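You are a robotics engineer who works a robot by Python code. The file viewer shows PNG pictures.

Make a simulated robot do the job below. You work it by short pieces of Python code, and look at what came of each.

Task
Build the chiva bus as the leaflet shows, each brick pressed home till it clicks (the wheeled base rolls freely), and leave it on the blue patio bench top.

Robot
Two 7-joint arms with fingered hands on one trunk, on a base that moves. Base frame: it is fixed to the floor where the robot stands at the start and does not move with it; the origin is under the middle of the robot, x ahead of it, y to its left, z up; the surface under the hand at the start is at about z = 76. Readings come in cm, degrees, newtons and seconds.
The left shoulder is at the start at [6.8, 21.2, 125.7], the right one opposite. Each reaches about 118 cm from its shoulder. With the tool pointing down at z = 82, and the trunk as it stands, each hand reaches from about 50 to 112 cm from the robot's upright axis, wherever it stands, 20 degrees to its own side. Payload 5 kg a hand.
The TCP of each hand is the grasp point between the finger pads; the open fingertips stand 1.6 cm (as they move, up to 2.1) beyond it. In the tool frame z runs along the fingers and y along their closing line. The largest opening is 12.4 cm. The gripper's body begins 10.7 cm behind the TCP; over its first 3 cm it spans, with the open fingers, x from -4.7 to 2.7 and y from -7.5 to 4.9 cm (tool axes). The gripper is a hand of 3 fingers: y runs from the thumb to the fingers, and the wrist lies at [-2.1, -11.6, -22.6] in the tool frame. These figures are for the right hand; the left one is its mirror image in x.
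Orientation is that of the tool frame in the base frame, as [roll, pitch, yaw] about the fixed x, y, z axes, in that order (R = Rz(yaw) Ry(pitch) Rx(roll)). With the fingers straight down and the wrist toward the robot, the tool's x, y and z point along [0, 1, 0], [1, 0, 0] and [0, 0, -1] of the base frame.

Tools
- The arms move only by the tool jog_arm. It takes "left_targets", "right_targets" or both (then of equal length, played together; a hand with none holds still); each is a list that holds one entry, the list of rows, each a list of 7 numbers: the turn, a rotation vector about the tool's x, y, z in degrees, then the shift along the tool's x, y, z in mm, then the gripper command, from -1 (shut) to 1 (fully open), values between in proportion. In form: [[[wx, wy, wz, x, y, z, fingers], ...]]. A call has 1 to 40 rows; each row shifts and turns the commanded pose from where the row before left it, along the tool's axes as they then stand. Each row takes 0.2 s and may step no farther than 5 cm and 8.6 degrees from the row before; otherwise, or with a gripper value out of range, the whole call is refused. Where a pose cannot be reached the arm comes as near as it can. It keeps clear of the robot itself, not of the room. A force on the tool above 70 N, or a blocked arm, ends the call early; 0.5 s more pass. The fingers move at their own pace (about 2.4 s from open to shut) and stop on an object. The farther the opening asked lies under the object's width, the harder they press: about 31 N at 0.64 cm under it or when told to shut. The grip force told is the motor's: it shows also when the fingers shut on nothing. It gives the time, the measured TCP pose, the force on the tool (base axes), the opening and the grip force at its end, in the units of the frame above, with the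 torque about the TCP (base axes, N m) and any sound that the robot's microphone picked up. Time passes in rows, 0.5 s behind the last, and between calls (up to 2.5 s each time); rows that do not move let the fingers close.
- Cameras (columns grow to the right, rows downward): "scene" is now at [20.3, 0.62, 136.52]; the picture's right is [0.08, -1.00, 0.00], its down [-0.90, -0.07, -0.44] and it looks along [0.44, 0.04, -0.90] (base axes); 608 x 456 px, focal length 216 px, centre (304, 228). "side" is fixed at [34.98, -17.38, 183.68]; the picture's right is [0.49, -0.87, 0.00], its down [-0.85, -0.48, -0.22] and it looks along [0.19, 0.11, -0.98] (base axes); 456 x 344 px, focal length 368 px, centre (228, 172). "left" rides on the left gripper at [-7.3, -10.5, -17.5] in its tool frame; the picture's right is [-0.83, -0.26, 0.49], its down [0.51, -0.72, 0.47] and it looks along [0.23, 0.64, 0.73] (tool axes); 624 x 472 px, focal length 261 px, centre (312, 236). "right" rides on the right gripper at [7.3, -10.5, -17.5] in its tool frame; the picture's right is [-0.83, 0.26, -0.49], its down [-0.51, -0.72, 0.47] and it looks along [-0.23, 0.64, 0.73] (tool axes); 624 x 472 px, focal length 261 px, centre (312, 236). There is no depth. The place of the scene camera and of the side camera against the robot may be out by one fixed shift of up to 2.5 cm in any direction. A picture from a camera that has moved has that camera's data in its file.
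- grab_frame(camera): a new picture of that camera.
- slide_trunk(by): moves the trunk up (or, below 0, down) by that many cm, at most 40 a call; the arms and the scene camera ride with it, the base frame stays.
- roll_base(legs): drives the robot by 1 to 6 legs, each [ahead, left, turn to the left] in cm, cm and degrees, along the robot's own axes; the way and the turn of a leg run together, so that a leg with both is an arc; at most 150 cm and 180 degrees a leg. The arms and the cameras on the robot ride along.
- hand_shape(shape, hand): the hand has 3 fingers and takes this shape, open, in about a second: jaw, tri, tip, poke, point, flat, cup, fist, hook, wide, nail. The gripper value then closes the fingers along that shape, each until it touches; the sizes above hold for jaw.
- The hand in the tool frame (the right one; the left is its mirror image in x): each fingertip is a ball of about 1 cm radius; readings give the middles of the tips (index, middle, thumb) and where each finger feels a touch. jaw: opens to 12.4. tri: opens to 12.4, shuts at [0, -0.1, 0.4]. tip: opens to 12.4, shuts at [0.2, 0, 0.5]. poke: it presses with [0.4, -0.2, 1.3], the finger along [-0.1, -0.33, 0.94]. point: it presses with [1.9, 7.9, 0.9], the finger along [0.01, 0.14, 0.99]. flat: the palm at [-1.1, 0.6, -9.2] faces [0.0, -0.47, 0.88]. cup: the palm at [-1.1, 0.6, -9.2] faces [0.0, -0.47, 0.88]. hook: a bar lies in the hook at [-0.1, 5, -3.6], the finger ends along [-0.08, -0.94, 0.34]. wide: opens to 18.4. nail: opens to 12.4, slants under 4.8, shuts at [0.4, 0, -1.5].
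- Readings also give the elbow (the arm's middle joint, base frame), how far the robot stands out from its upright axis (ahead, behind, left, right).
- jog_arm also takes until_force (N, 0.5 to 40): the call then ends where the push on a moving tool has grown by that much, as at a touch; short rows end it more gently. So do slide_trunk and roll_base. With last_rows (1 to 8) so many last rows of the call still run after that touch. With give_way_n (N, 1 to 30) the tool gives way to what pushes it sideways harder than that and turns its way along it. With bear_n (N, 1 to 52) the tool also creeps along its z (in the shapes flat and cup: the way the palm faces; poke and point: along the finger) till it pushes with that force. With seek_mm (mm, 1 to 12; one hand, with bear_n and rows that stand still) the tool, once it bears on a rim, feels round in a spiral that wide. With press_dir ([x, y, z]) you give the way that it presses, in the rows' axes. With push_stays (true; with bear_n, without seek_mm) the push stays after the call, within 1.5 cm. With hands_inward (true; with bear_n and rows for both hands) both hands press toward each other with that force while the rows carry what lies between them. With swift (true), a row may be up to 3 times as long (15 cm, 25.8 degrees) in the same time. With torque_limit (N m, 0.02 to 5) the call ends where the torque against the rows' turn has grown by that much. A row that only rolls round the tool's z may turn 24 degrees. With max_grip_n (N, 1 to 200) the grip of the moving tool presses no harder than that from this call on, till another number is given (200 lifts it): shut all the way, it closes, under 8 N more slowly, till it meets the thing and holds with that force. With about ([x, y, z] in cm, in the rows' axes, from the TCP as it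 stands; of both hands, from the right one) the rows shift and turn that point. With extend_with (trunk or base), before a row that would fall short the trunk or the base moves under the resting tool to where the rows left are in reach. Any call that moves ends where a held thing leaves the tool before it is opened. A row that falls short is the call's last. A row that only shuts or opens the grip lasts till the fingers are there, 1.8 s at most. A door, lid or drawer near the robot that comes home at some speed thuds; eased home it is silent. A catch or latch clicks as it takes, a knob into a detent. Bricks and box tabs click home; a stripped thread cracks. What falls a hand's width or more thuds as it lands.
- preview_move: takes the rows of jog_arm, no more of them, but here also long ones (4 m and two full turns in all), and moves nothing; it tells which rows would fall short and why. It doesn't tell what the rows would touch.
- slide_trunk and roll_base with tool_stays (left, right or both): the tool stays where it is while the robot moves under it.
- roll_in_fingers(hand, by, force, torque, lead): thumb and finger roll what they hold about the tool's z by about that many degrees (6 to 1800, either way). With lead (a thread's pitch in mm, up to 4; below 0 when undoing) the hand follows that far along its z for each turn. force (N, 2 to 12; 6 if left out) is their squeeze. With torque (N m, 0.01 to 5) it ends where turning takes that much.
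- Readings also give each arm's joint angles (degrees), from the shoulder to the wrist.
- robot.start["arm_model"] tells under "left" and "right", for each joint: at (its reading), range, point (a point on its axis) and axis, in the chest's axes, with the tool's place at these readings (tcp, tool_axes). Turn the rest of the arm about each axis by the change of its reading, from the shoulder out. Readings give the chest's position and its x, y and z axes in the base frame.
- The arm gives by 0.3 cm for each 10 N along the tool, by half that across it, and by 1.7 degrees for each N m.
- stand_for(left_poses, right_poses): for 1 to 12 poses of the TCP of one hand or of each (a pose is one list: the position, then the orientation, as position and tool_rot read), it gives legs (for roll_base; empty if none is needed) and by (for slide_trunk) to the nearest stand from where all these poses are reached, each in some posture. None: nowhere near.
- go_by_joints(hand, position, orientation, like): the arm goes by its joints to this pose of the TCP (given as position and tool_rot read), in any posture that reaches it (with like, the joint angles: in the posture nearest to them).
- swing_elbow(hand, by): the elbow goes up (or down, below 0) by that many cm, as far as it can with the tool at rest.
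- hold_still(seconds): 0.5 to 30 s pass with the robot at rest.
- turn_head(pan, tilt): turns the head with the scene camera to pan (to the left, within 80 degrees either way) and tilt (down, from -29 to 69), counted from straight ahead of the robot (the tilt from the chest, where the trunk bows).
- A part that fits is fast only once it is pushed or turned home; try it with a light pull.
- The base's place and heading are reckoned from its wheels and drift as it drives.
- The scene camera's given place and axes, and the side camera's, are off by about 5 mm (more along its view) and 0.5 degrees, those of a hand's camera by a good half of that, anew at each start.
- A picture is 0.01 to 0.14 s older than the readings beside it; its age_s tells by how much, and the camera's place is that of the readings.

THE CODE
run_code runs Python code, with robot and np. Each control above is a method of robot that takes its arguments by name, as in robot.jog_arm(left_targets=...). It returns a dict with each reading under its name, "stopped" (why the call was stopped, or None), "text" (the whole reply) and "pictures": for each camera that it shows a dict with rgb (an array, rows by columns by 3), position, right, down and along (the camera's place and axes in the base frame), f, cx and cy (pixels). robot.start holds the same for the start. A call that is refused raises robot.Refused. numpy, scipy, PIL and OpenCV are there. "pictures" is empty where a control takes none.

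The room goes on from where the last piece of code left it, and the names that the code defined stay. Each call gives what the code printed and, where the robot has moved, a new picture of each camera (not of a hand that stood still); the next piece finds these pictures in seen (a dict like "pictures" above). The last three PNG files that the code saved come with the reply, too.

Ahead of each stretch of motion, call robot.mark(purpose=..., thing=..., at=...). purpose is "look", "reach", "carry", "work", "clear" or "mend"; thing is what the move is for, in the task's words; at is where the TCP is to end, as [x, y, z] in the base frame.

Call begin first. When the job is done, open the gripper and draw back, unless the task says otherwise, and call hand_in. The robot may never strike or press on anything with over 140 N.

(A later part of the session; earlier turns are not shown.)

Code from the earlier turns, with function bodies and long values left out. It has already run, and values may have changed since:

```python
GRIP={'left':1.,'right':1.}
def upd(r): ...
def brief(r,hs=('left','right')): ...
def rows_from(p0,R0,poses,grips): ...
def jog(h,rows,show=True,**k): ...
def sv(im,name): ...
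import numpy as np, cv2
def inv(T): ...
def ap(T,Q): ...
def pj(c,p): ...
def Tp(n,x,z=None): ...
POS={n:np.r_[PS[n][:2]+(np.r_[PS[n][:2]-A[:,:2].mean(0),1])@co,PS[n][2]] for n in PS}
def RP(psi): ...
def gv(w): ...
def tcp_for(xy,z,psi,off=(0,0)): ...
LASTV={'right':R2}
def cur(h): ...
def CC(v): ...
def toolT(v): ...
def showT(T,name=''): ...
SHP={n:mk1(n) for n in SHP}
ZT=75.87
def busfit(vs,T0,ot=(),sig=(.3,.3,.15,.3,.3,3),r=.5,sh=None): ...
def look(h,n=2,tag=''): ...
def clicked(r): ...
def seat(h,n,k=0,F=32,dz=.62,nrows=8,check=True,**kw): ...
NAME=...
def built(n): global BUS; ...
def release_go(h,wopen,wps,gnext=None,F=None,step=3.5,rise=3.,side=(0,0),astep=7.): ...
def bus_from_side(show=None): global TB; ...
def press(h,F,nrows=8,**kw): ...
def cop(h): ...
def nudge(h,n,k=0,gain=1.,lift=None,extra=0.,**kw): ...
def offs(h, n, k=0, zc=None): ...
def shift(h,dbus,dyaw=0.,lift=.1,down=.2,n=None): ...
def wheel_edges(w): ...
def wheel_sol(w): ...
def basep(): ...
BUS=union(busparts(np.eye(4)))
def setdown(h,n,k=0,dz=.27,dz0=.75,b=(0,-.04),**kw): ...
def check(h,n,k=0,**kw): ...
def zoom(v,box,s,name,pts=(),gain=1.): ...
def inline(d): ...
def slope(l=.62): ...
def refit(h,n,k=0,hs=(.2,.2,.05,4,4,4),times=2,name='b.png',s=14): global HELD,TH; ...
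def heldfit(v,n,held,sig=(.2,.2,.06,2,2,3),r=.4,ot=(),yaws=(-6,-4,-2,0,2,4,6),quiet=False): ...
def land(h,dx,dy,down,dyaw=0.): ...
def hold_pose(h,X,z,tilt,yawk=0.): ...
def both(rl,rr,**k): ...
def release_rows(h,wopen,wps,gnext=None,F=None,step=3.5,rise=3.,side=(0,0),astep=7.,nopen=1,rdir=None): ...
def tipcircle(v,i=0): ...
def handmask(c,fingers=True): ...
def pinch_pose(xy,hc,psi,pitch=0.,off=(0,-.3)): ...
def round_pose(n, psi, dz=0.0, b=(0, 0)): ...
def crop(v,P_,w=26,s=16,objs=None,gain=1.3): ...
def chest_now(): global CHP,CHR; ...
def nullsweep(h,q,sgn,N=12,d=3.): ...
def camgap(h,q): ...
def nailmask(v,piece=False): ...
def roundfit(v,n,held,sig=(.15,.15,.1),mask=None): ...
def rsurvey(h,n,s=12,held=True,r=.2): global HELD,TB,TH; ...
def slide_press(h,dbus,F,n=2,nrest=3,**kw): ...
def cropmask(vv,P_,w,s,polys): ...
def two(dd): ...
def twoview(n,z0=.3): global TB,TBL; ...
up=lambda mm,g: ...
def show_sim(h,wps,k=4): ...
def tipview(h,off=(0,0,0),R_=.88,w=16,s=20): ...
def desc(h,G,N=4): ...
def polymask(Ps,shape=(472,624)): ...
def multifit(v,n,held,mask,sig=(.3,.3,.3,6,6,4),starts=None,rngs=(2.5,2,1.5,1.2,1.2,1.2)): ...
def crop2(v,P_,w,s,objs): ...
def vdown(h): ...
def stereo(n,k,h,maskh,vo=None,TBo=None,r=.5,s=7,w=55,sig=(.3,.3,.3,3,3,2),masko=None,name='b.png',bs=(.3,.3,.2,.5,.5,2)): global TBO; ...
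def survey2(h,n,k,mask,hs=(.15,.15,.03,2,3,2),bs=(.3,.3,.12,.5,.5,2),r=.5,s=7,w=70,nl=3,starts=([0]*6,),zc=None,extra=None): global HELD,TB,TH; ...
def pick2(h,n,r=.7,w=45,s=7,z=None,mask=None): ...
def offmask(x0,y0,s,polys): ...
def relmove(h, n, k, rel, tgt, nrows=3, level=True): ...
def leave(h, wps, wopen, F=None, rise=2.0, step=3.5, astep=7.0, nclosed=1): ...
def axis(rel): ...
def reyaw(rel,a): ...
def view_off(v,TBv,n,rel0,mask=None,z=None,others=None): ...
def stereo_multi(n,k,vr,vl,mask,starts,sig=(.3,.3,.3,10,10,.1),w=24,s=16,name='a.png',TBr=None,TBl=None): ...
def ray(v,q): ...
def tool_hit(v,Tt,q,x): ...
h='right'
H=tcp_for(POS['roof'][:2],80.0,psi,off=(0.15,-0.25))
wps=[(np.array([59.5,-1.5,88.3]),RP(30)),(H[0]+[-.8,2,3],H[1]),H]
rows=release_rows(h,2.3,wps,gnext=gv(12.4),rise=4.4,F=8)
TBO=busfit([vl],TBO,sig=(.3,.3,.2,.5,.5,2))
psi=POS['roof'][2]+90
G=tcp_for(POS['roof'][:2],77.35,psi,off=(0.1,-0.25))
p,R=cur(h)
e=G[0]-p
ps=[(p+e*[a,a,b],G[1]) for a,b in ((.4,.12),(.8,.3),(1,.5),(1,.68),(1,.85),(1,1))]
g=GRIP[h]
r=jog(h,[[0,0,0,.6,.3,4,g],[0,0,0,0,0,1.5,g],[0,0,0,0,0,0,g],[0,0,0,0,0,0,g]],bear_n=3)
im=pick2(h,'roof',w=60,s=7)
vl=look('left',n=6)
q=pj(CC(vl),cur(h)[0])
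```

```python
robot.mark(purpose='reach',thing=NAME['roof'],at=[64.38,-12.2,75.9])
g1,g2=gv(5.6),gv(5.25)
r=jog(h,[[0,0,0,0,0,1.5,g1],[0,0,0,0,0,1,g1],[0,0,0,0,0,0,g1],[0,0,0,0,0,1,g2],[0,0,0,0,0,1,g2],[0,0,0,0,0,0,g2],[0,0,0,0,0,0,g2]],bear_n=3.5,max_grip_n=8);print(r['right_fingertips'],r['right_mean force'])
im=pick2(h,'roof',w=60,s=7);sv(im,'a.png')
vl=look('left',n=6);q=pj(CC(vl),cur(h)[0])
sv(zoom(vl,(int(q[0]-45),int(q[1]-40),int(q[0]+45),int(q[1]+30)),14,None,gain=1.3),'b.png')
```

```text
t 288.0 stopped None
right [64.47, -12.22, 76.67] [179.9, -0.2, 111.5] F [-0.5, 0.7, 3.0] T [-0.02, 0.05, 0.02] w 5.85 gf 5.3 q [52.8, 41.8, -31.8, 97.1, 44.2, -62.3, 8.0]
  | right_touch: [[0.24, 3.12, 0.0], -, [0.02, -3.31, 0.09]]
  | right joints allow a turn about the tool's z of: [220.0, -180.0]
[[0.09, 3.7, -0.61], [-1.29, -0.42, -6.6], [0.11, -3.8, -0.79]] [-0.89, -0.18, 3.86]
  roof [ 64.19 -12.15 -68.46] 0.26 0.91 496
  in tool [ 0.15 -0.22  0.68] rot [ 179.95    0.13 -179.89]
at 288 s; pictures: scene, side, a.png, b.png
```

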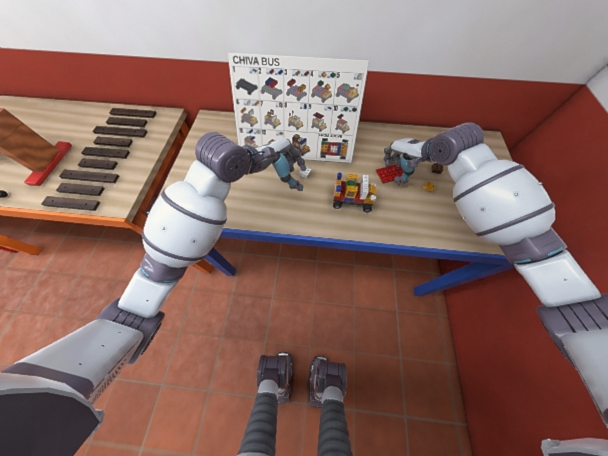

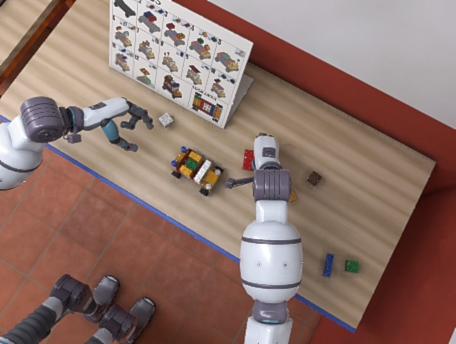

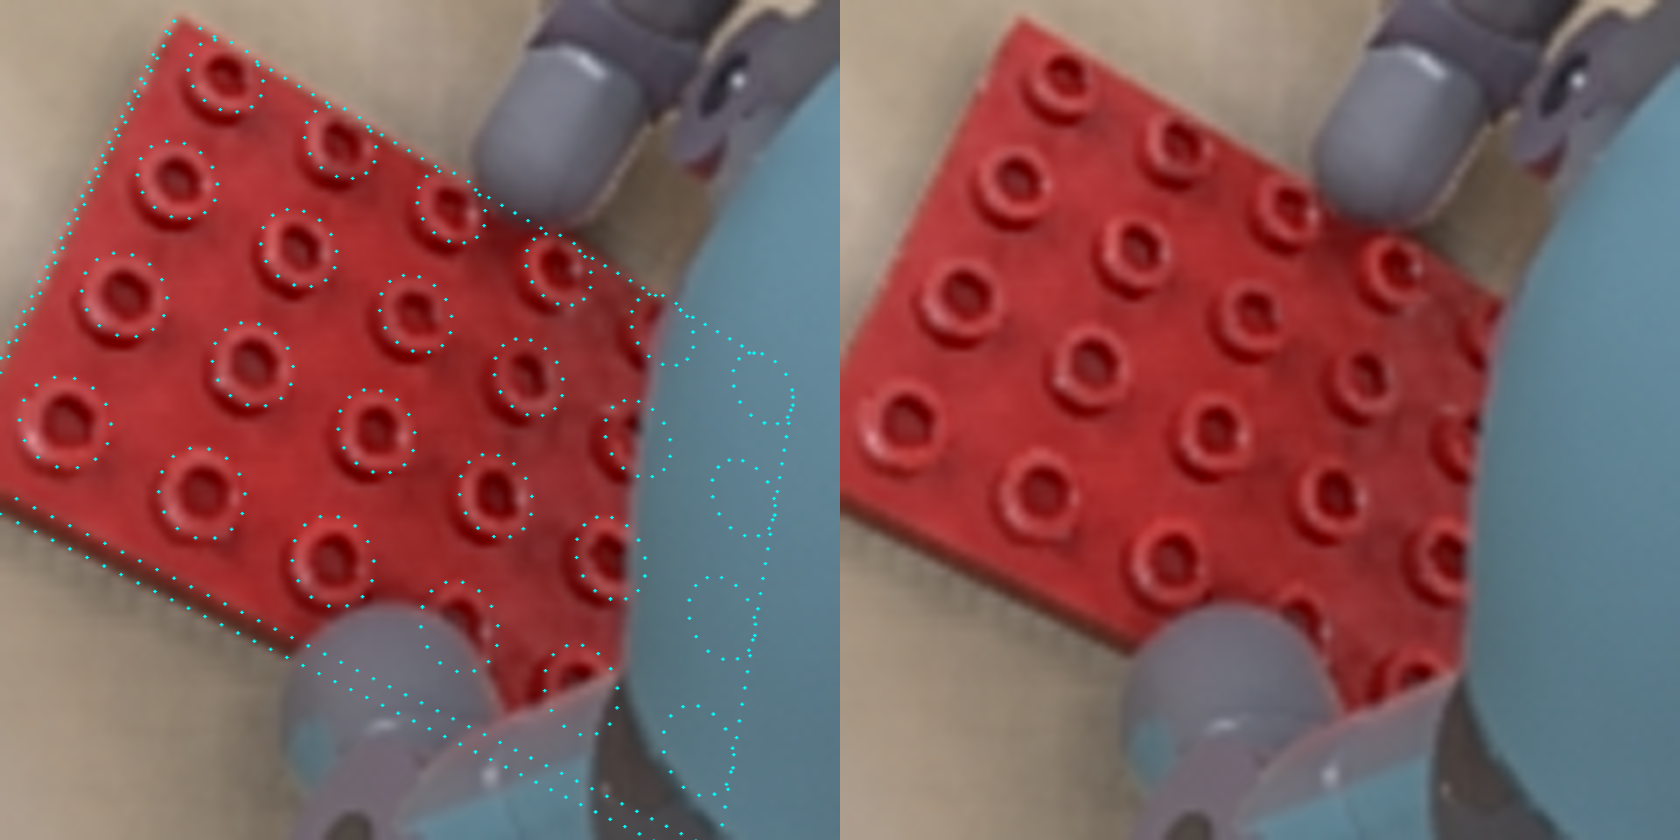

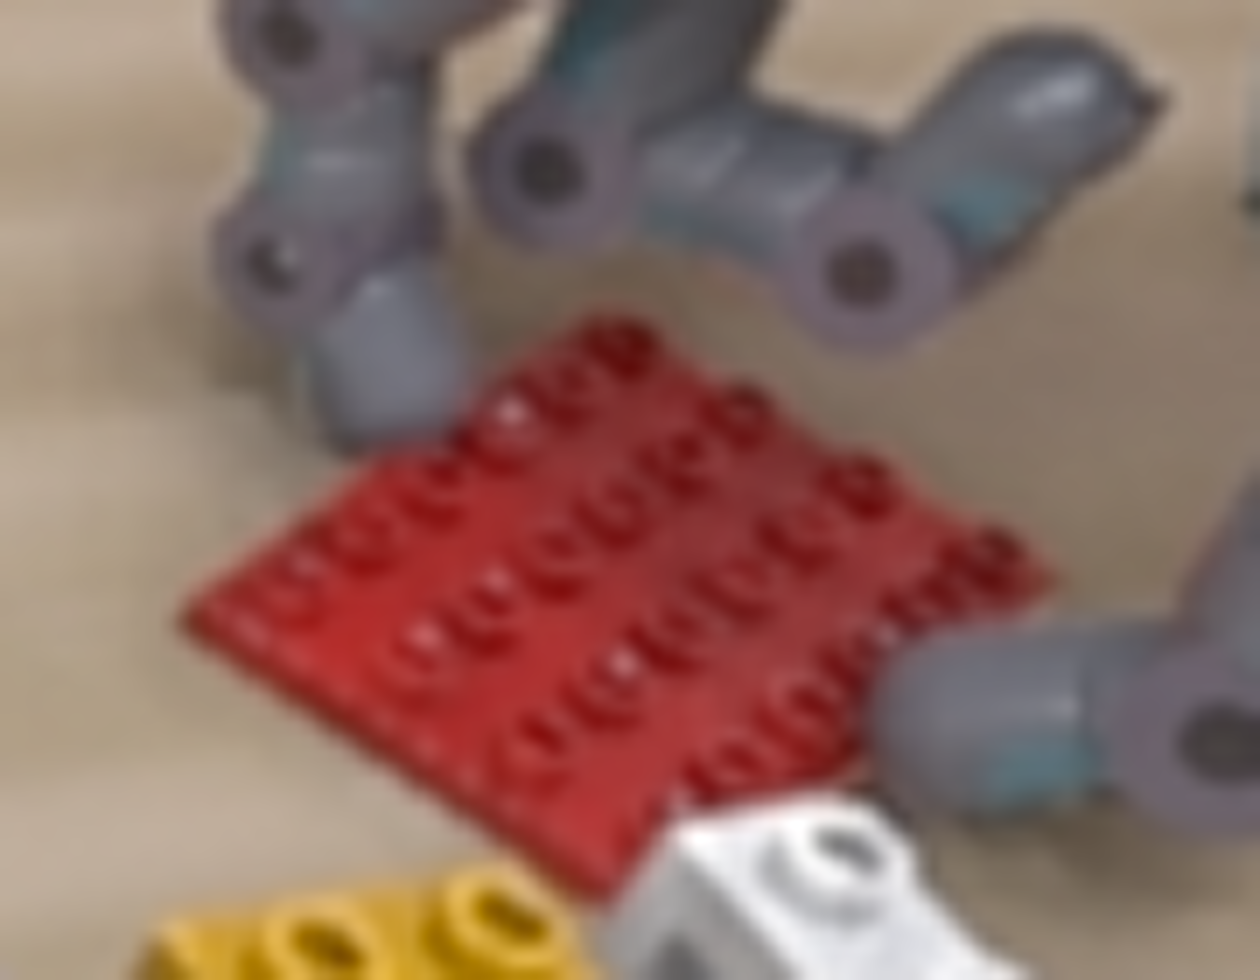

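```python
robot.mark(purpose='reach',thing=NAME['roof'],at=[64.45,-12.2,76.6])
r=jog(h,[[0,0,0,0,0,0,-1]]*2,bear_n=3,max_grip_n=14);print(r['right_fingertips'],r['right_mean force'])
v=look(h,n=3);T=multifit(v,'roof',inv(toolT(v))@Tp('roof',POS['roof'],ZT),v['mask'],sig=(.2,.2,.2,3,3,2),starts=([0]*6,));showT(T,'world')
sv(crop2(v,ap(T,[0,0,.3]),60,7,[(SHP['roof'],T)]),'a.png')
vl=look('left',n=6);q=pj(CC(vl),cur(h)[0])
sv(zoom(vl,(int(q[0]-45),int(q[1]-40),int(q[0]+45),int(q[1]+30)),14,None,gain=1.3),'b.png')
```

```text
t 288.7 stopped None
right [64.48, -12.22, 76.66] [179.9, -0.2, 111.5] F [0.2, -1.1, 3.1] T [-0.01, -0.05, 0.01] w 5.82 gf 5.0 q [52.7, 41.8, -31.8, 97.1, 44.2, -62.2, 8.0]
  | right_touch: [[0.2, 3.25, 0.12], -, [0.07, -3.19, -0.12]]
  | right joints allow a turn about the tool's z of: [220.0, -180.0]
[[0.29, 3.56, -0.64], [-1.3, -0.42, -6.42], [0.11, -3.8, -0.79]] [-1.09, -0.3, 3.14]
  s 4.4 rms 0.26 inl 0.91 [ 0.14 -0.23  0.65] rot [ 179.96    0.34 -179.88]
  world [ 64.19 -12.16  75.89] rot [  0.05  -0.21 -68.48]
at 289 s; pictures: scene, side, a.png, b.png
```

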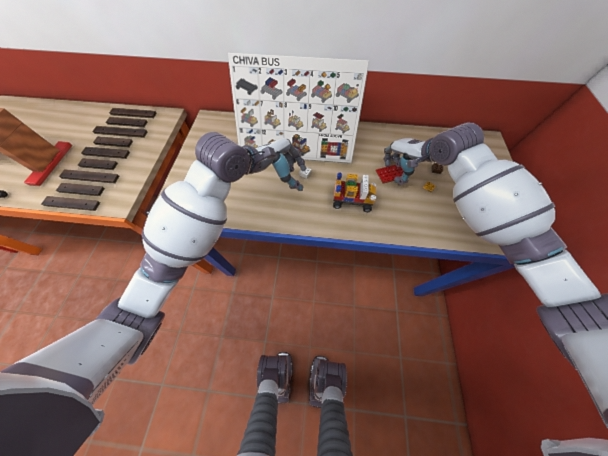

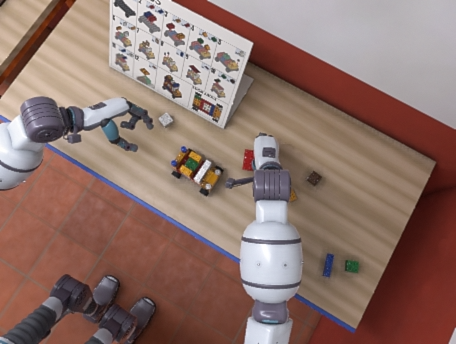

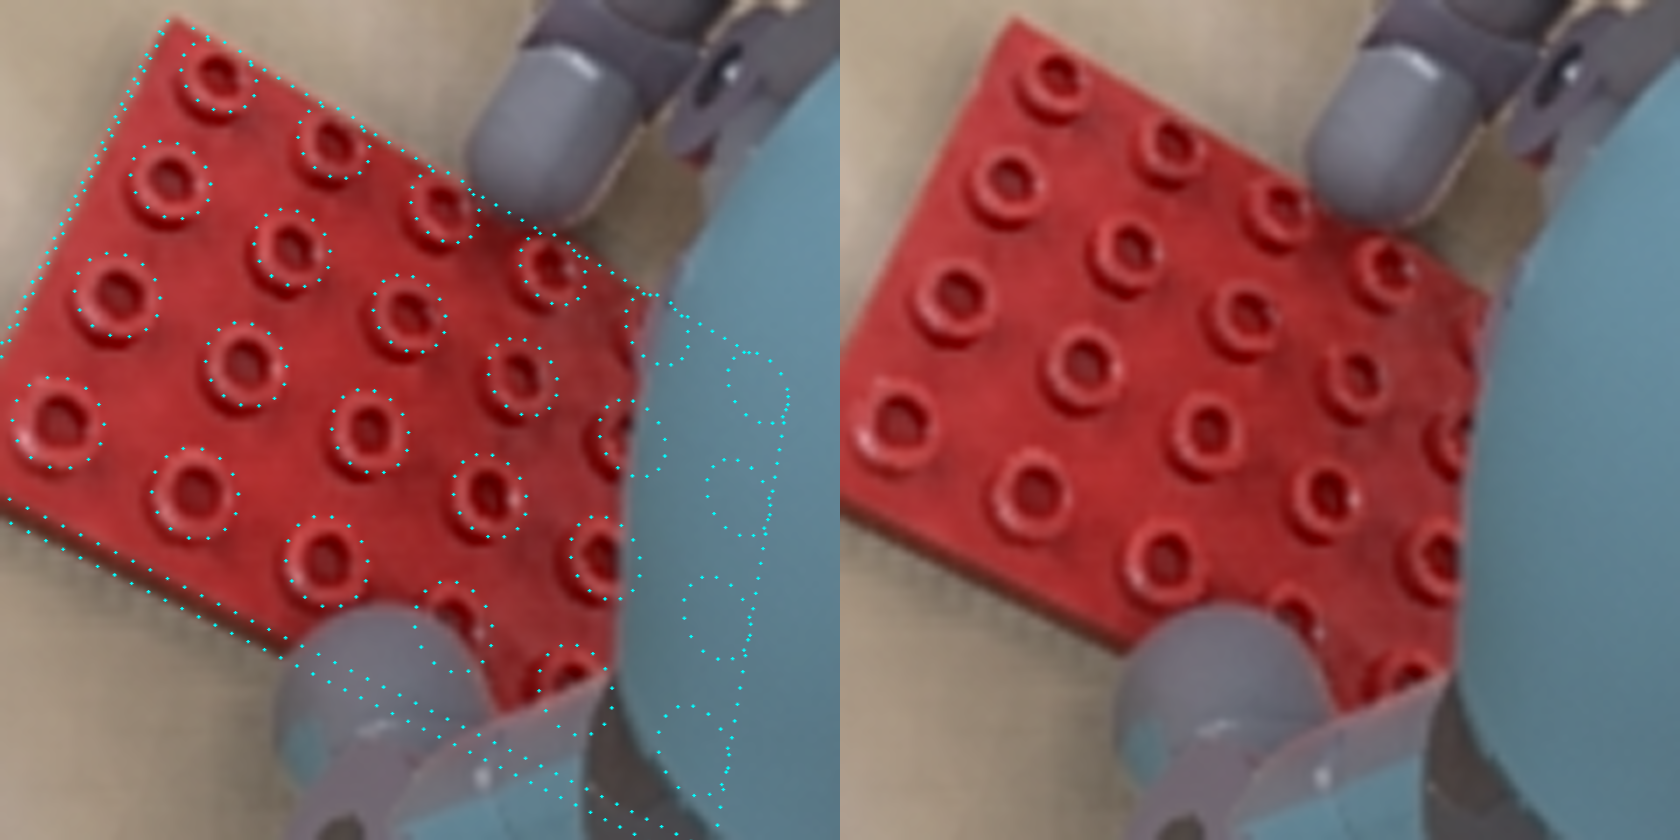

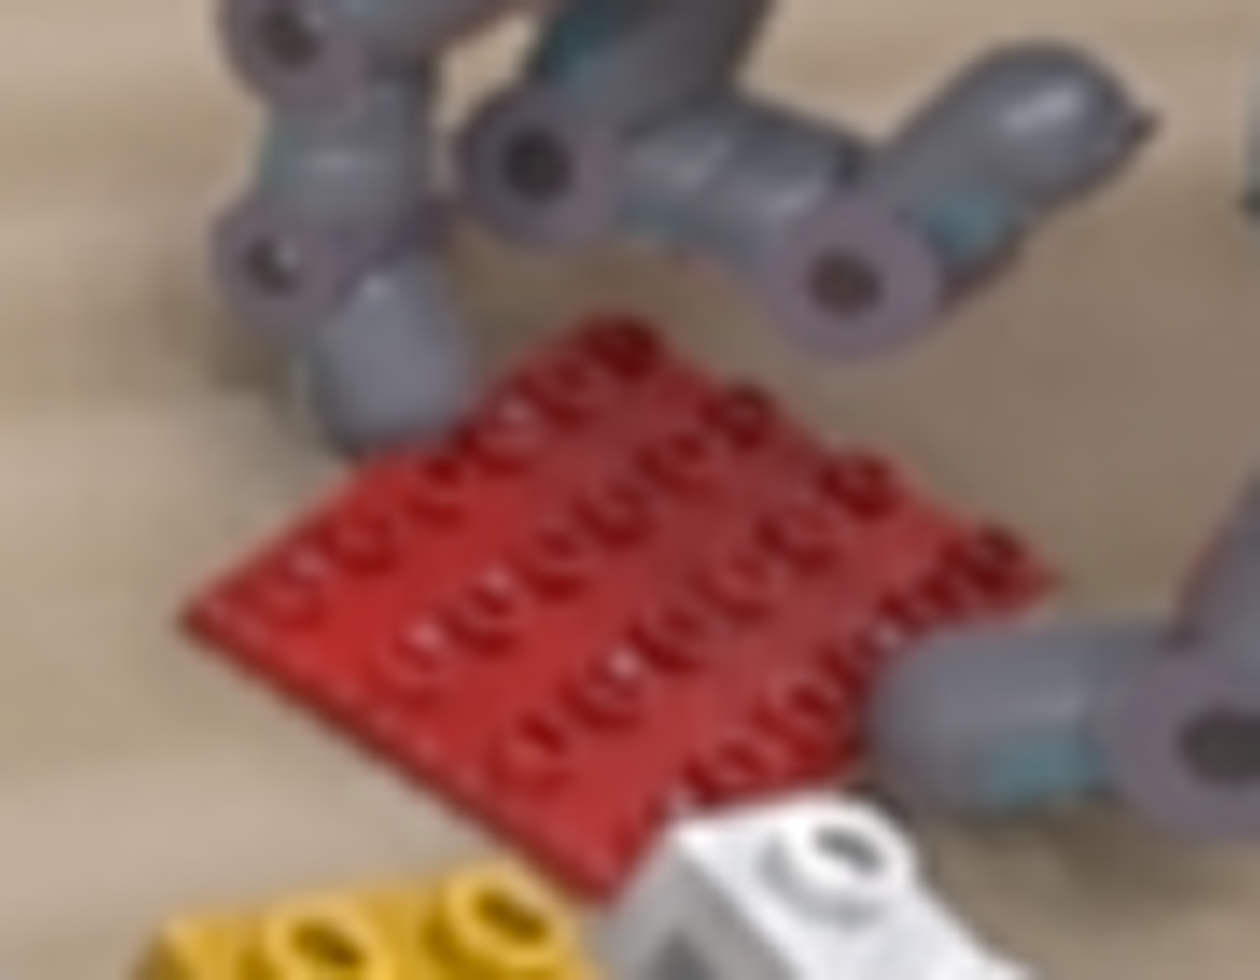

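```python
HELD=inv(toolT(LASTV[h]))@T
robot.mark(purpose='carry',thing=NAME['roof'],at=[64.45,-12.2,78.6])
r=jog(h,[[0,0,0,0,0,-4,-1],[0,0,0,0,0,-8,-1],[0,0,0,0,0,-8,-1]]);print(r['right_fingertips'])
v=look(h,n=3);T=multifit(v,'roof',HELD,v['mask'],sig=(.2,.2,.3,5,5,2),starts=([0]*6,[0,0,-.3,0,0,0],[0,0,-1.9,0,0,0]));showT(T,'world')
sv(crop2(v,ap(T,[0,0,.3]),70,6,[(SHP['roof'],T)]),'a.png')
vl=look('left',n=6);q=pj(CC(vl),cur(h)[0])
sv(zoom(vl,(int(q[0]-45),int(q[1]-40),int(q[0]+45),int(q[1]+30)),14,None,gain=1.3),'b.png')
```

```text
t 290.0 stopped stopped in row 3 (right hand): the held thing left the tool; the commanded pose is now the measured one
right [64.53, -11.94, 78.18] [180.0, 0.0, 111.6] F [0.0, 0.3, 0.2] T [-0.03, -0.02, 0.01] w 5.01 gf 0.1 q [53.5, 42.2, -31.4, 98.3, 44.8, -63.9, 8.4]
  | right joints allow a turn about the tool's z of: [170.0, -180.0]
  | stopped in row 3 (right hand): the held thing left the tool; the commanded pose is now the measured one
[[0.33, 3.35, -1.37], [-1.3, -0.41, -5.64], [0.32, -3.26, -1.64]]
  s 4.2 rms 0.25 inl 0.89 [ 0.11 -0.22  2.35] rot [-179.89    0.16  179.87]
  s 2.6 rms 0.38 inl 0.44 [ 0.23 -0.26  1.03] rot [ 178.87    1.97 -179.78]
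  s 2.4 rms 0.36 inl 0.43 [ 0.26 -0.17  0.6 ] rot [-177.74    2.52 -179.73]
  world [ 64.25 -12.03  75.8 ] rot [  0.11  -0.1  -68.19]
at 292 s; pictures: scene, right, side, a.png, b.png
```

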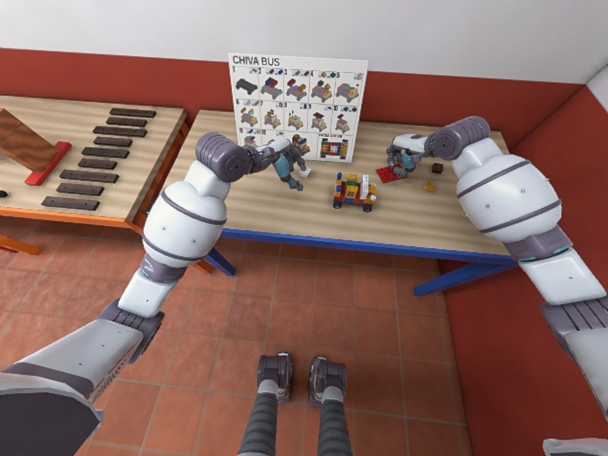

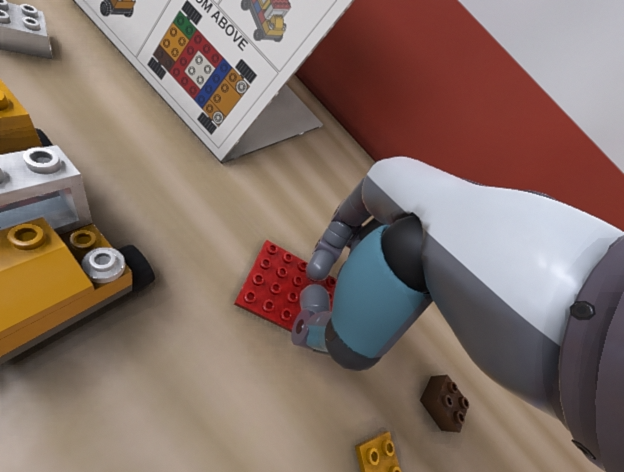

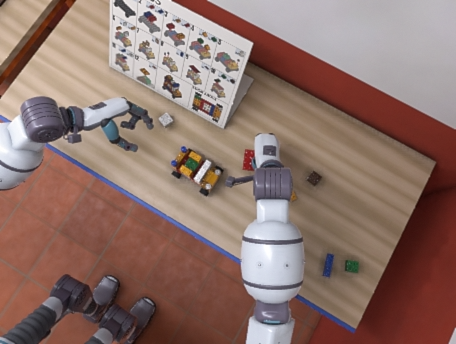

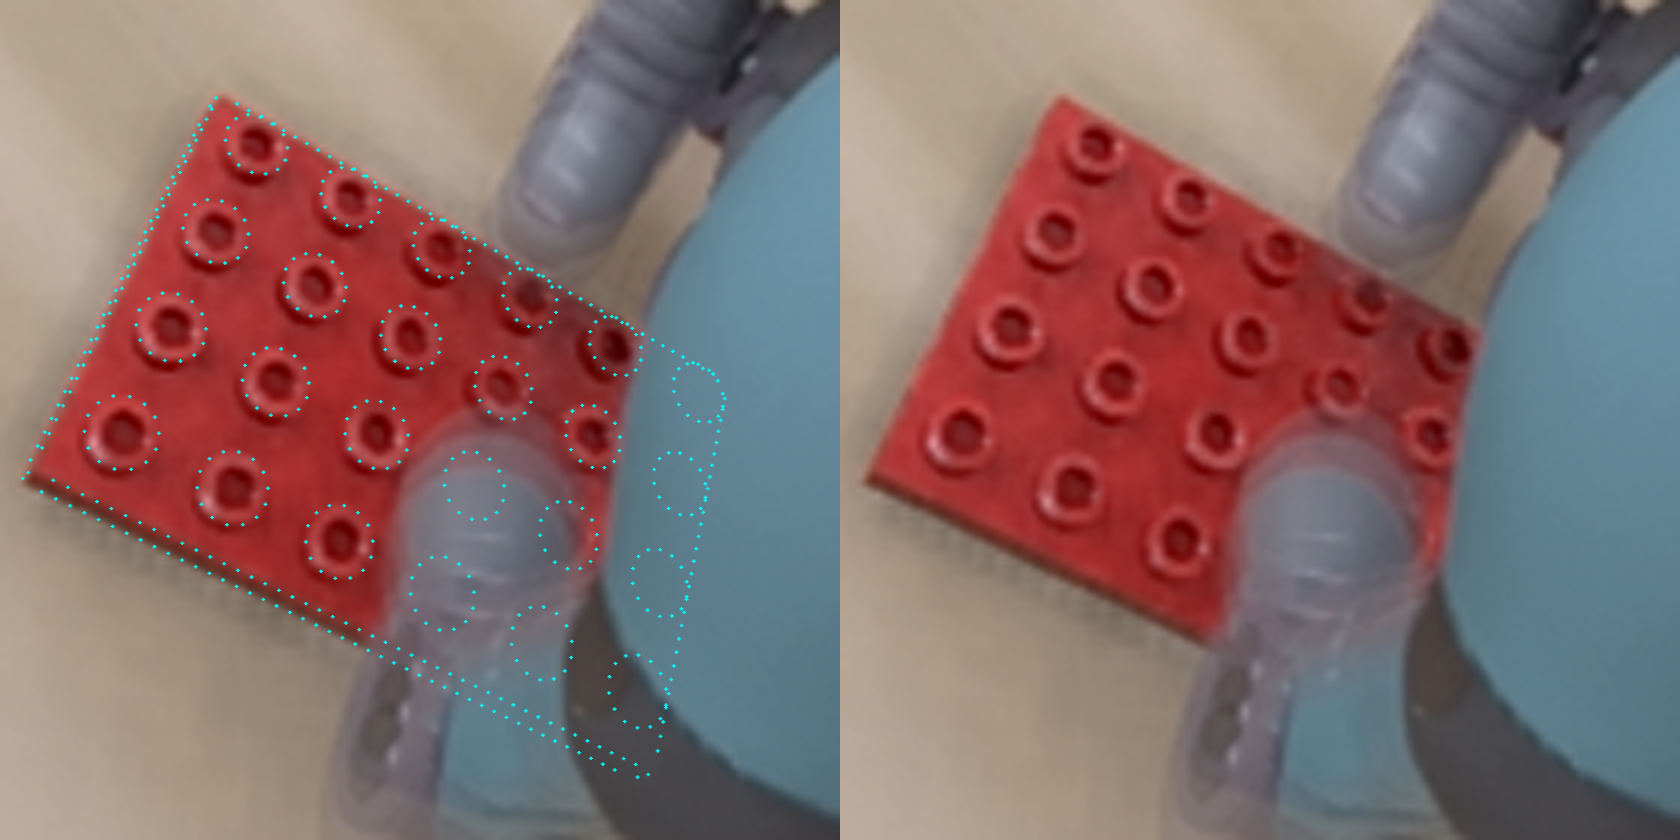

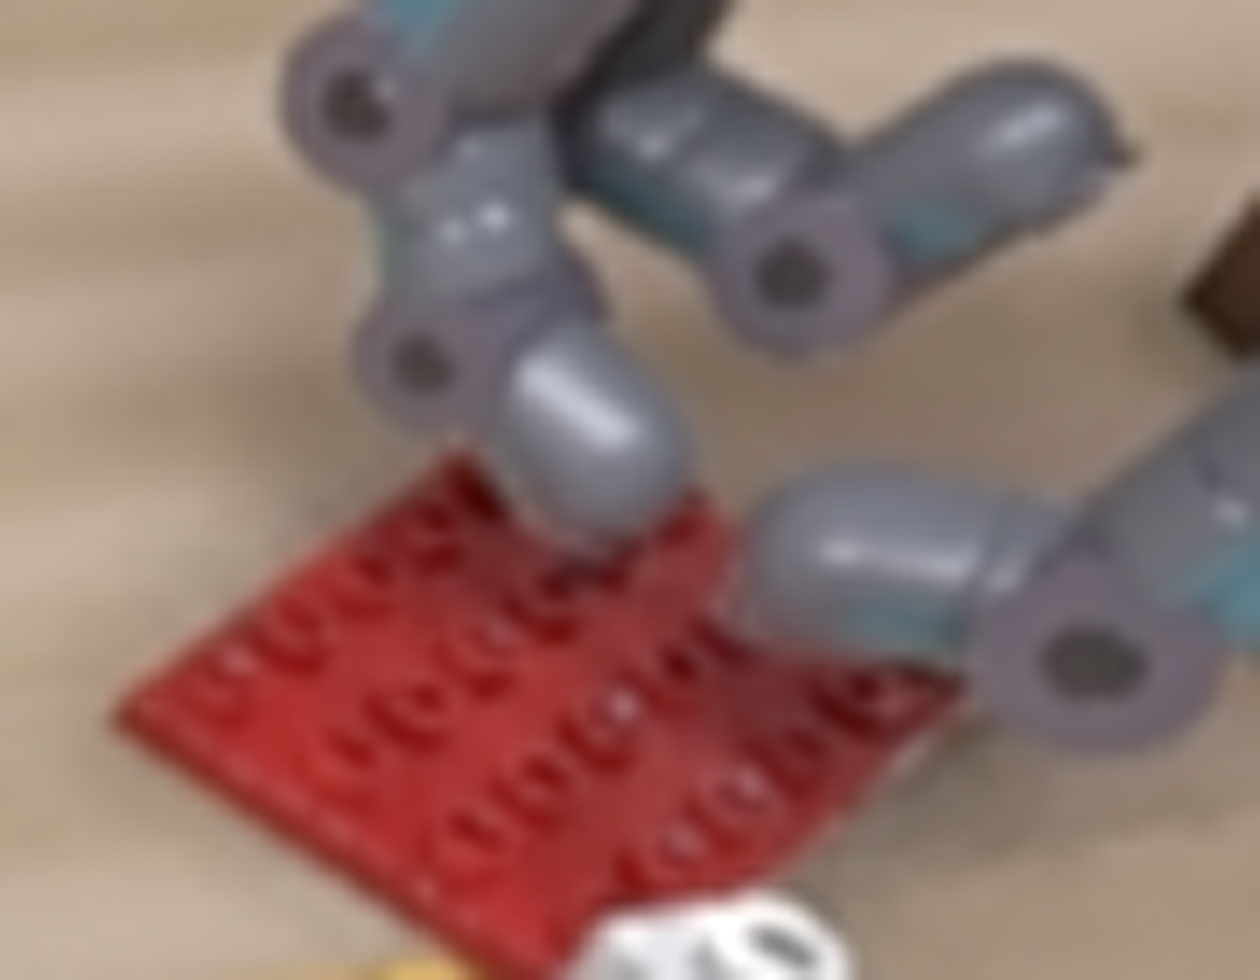

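```python
r=upd(robot.hold_still(seconds=.5));print(r['right_position'],r['right_gripper_width'],r['right_fingertips'])
im=pick2(h,'roof',w=60,s=7)
psi=POS['roof'][2]+90
G=tcp_for(POS['roof'][:2],76.95,psi,off=(0.27,-0.19));p,R=cur(h);print(G[0],p)
e=G[0]-p;ps=[(p+e*[a,a,b],G[1]) for a,b in ((.4,.1),(.8,.3),(1,.5),(1,.75),(1,1))]
robot.mark(purpose='mend',thing=NAME['roof'],at=[float(a) for a in G[0]])
r=jog(h,rows_from(p,R,ps,[gv(5.1)]*5),max_grip_n=6);print(r['right_fingertips'])
im=pick2(h,'roof',w=60,s=7);sv(im,'a.png')
vl=look('left',n=8);q=pj(CC(vl),cur(h)[0])
sv(zoom(vl,(int(q[0]-45),int(q[1]-40),int(q[0]+45),int(q[1]+30)),14,None,gain=1.3),'b.png')
```

```text
[64.53, -11.94, 78.16] 0.0 [[0.62, 0.7, -1.39], [-1.3, -0.41, -5.64], [0.38, -1.01, -1.65]]
  roof [ 64.21 -12.03 -68.24] 0.25 0.82 519
  in tool [ 0.12 -0.27  2.27] rot [-180.      0.06  179.92]
[ 64.49 -12.21  76.95] [ 64.5  -12.05  78.14]
t 293.4 stopped None
right [64.52, -12.12, 76.95] [180.0, 0.0, 111.6] F [-0.7, 0.3, 0.0] T [0.02, -0.02, 0.01] w 5.08 gf 0.0 q [52.9, 41.9, -31.7, 97.4, 44.4, -62.7, 8.0]
  | right joints allow a turn about the tool's z of: [230.0, -180.0]
[[0.27, 3.55, -1.19], [-1.3, -0.41, -5.64], [0.36, -3.54, -1.41]]
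  roof [ 64.25 -12.08 -67.92] 0.26 0.88 521
  in tool [ 0.16 -0.2   1.08] rot [179.95   0.02 179.64]
at 293 s; pictures: scene, right, side, a.png, b.png
```

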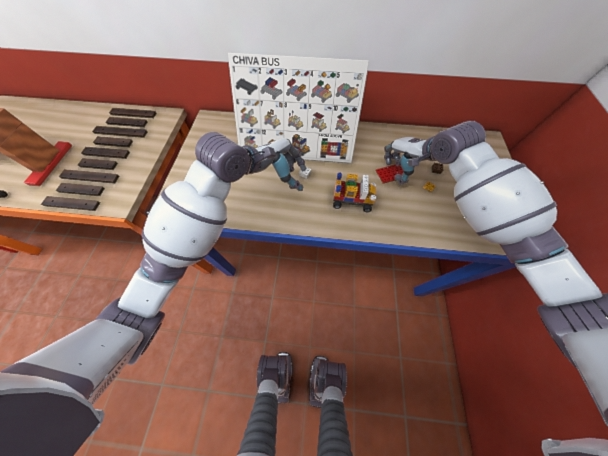

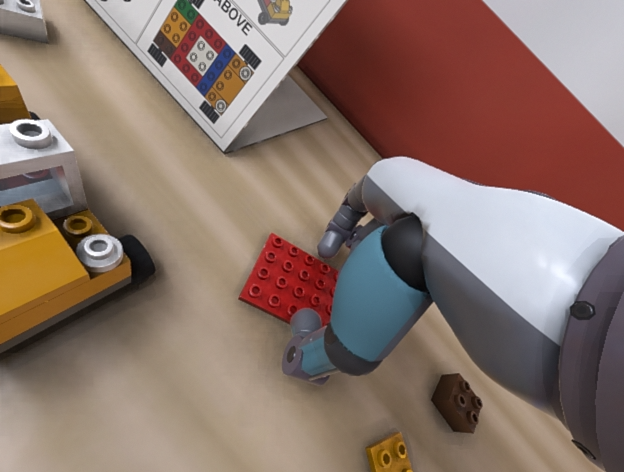

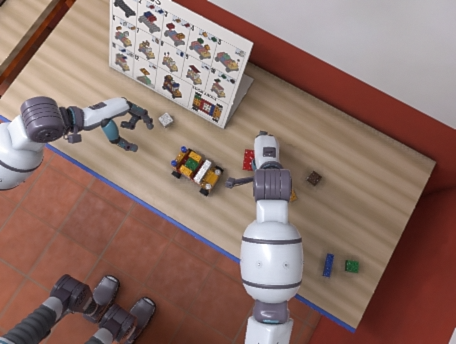

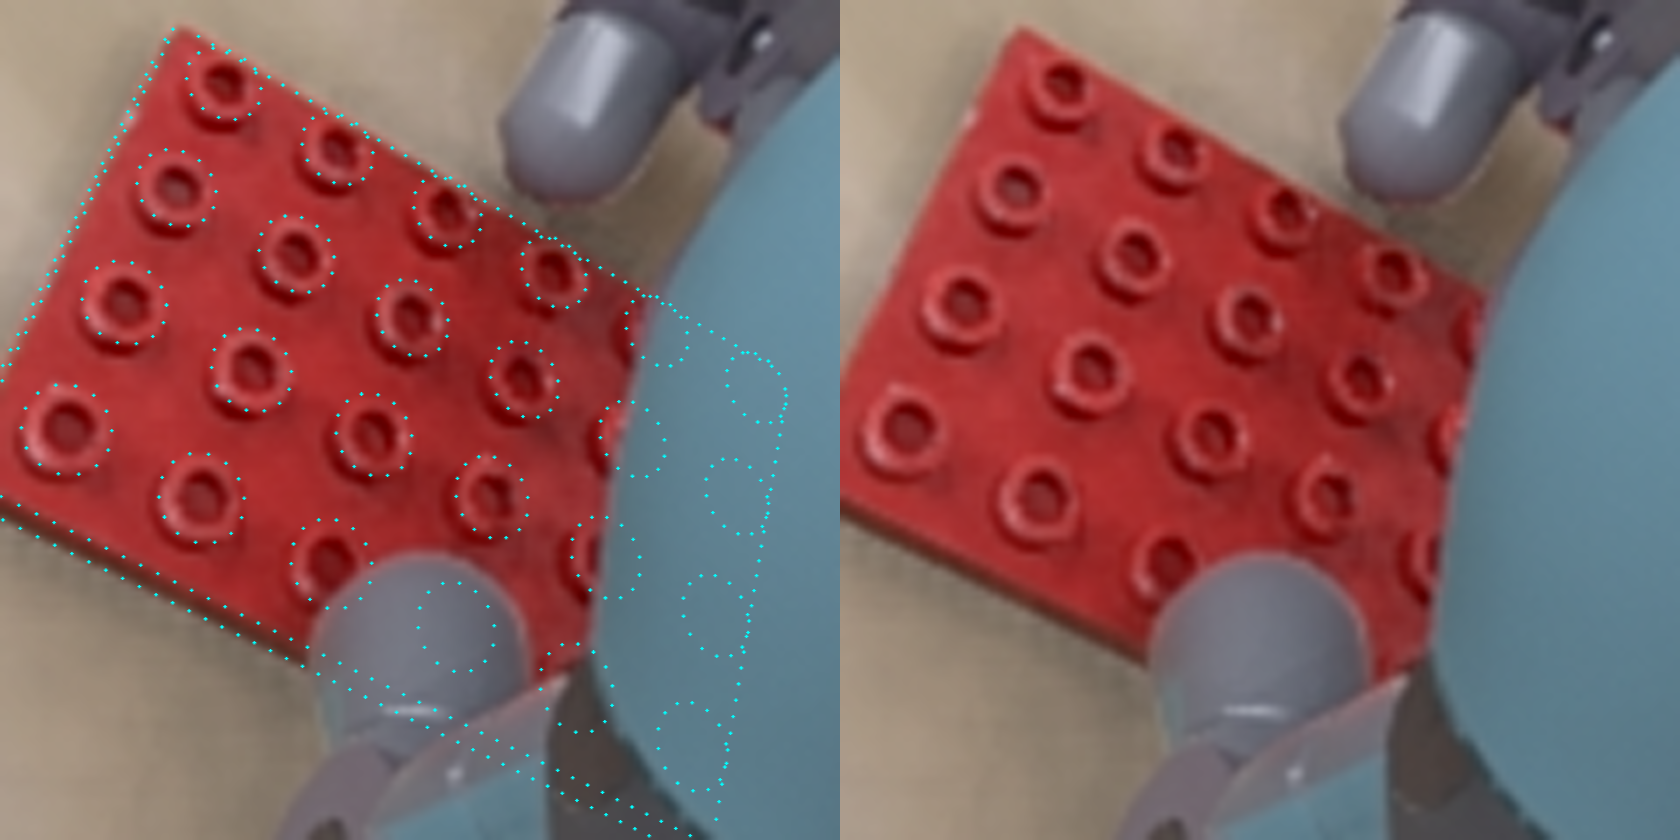

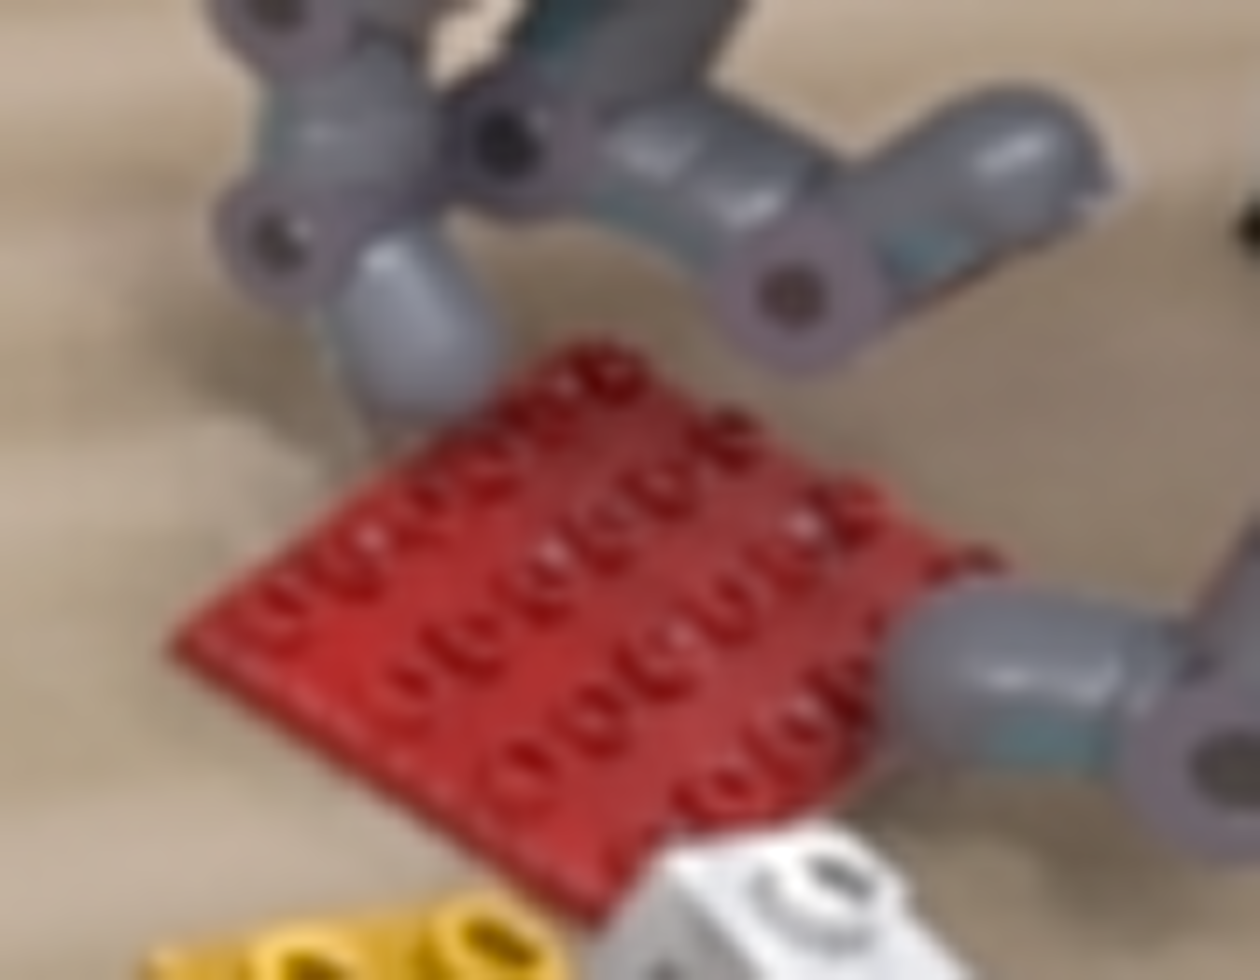

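```python
g=GRIP[h]
robot.mark(purpose='mend',thing=NAME['roof'],at=[64.52,-12.2,76.25])
r=jog(h,[[0,0,0,-.6,-.1,4,g],[0,0,0,0,0,1.5,g],[0,0,0,0,0,0,g],[0,0,0,0,0,0,g]],bear_n=3.5);print(r['right_fingertips'],r['right_mean force'])
im=pick2(h,'roof',w=60,s=7);sv(im,'a.png')
vl=look('left',n=8);q=pj(CC(vl),cur(h)[0])
sv(zoom(vl,(int(q[0]-45),int(q[1]-40),int(q[0]+45),int(q[1]+30)),14,None,gain=1.3),'b.png')
```

```text
t 294.4 stopped None
right [64.57, -12.26, 76.42] [180.0, 0.0, 111.6] F [-1.3, 0.5, 3.8] T [-0.01, 0.06, -0.01] w 5.06 gf 0.1 q [52.7, 41.7, -31.7, 96.8, 44.3, -62.1, 7.6]
  | right_touch: [[-0.11, 3.09, -0.23], -, [-0.33, -2.94, -0.22]]
  | right joints allow a turn about the tool's z of: [220.0, -180.0]
[[0.33, 3.55, -1.2], [-1.3, -0.41, -5.64], [0.36, -3.54, -1.41]] [-0.39, -0.35, 4.44]
  roof [ 64.21 -12.13 -68.  ] 0.24 0.9 499
  in tool [ 0.27 -0.24  0.47] rot [179.98   0.04 179.71]
at 294 s; pictures: scene, right, side, a.png, b.png
```

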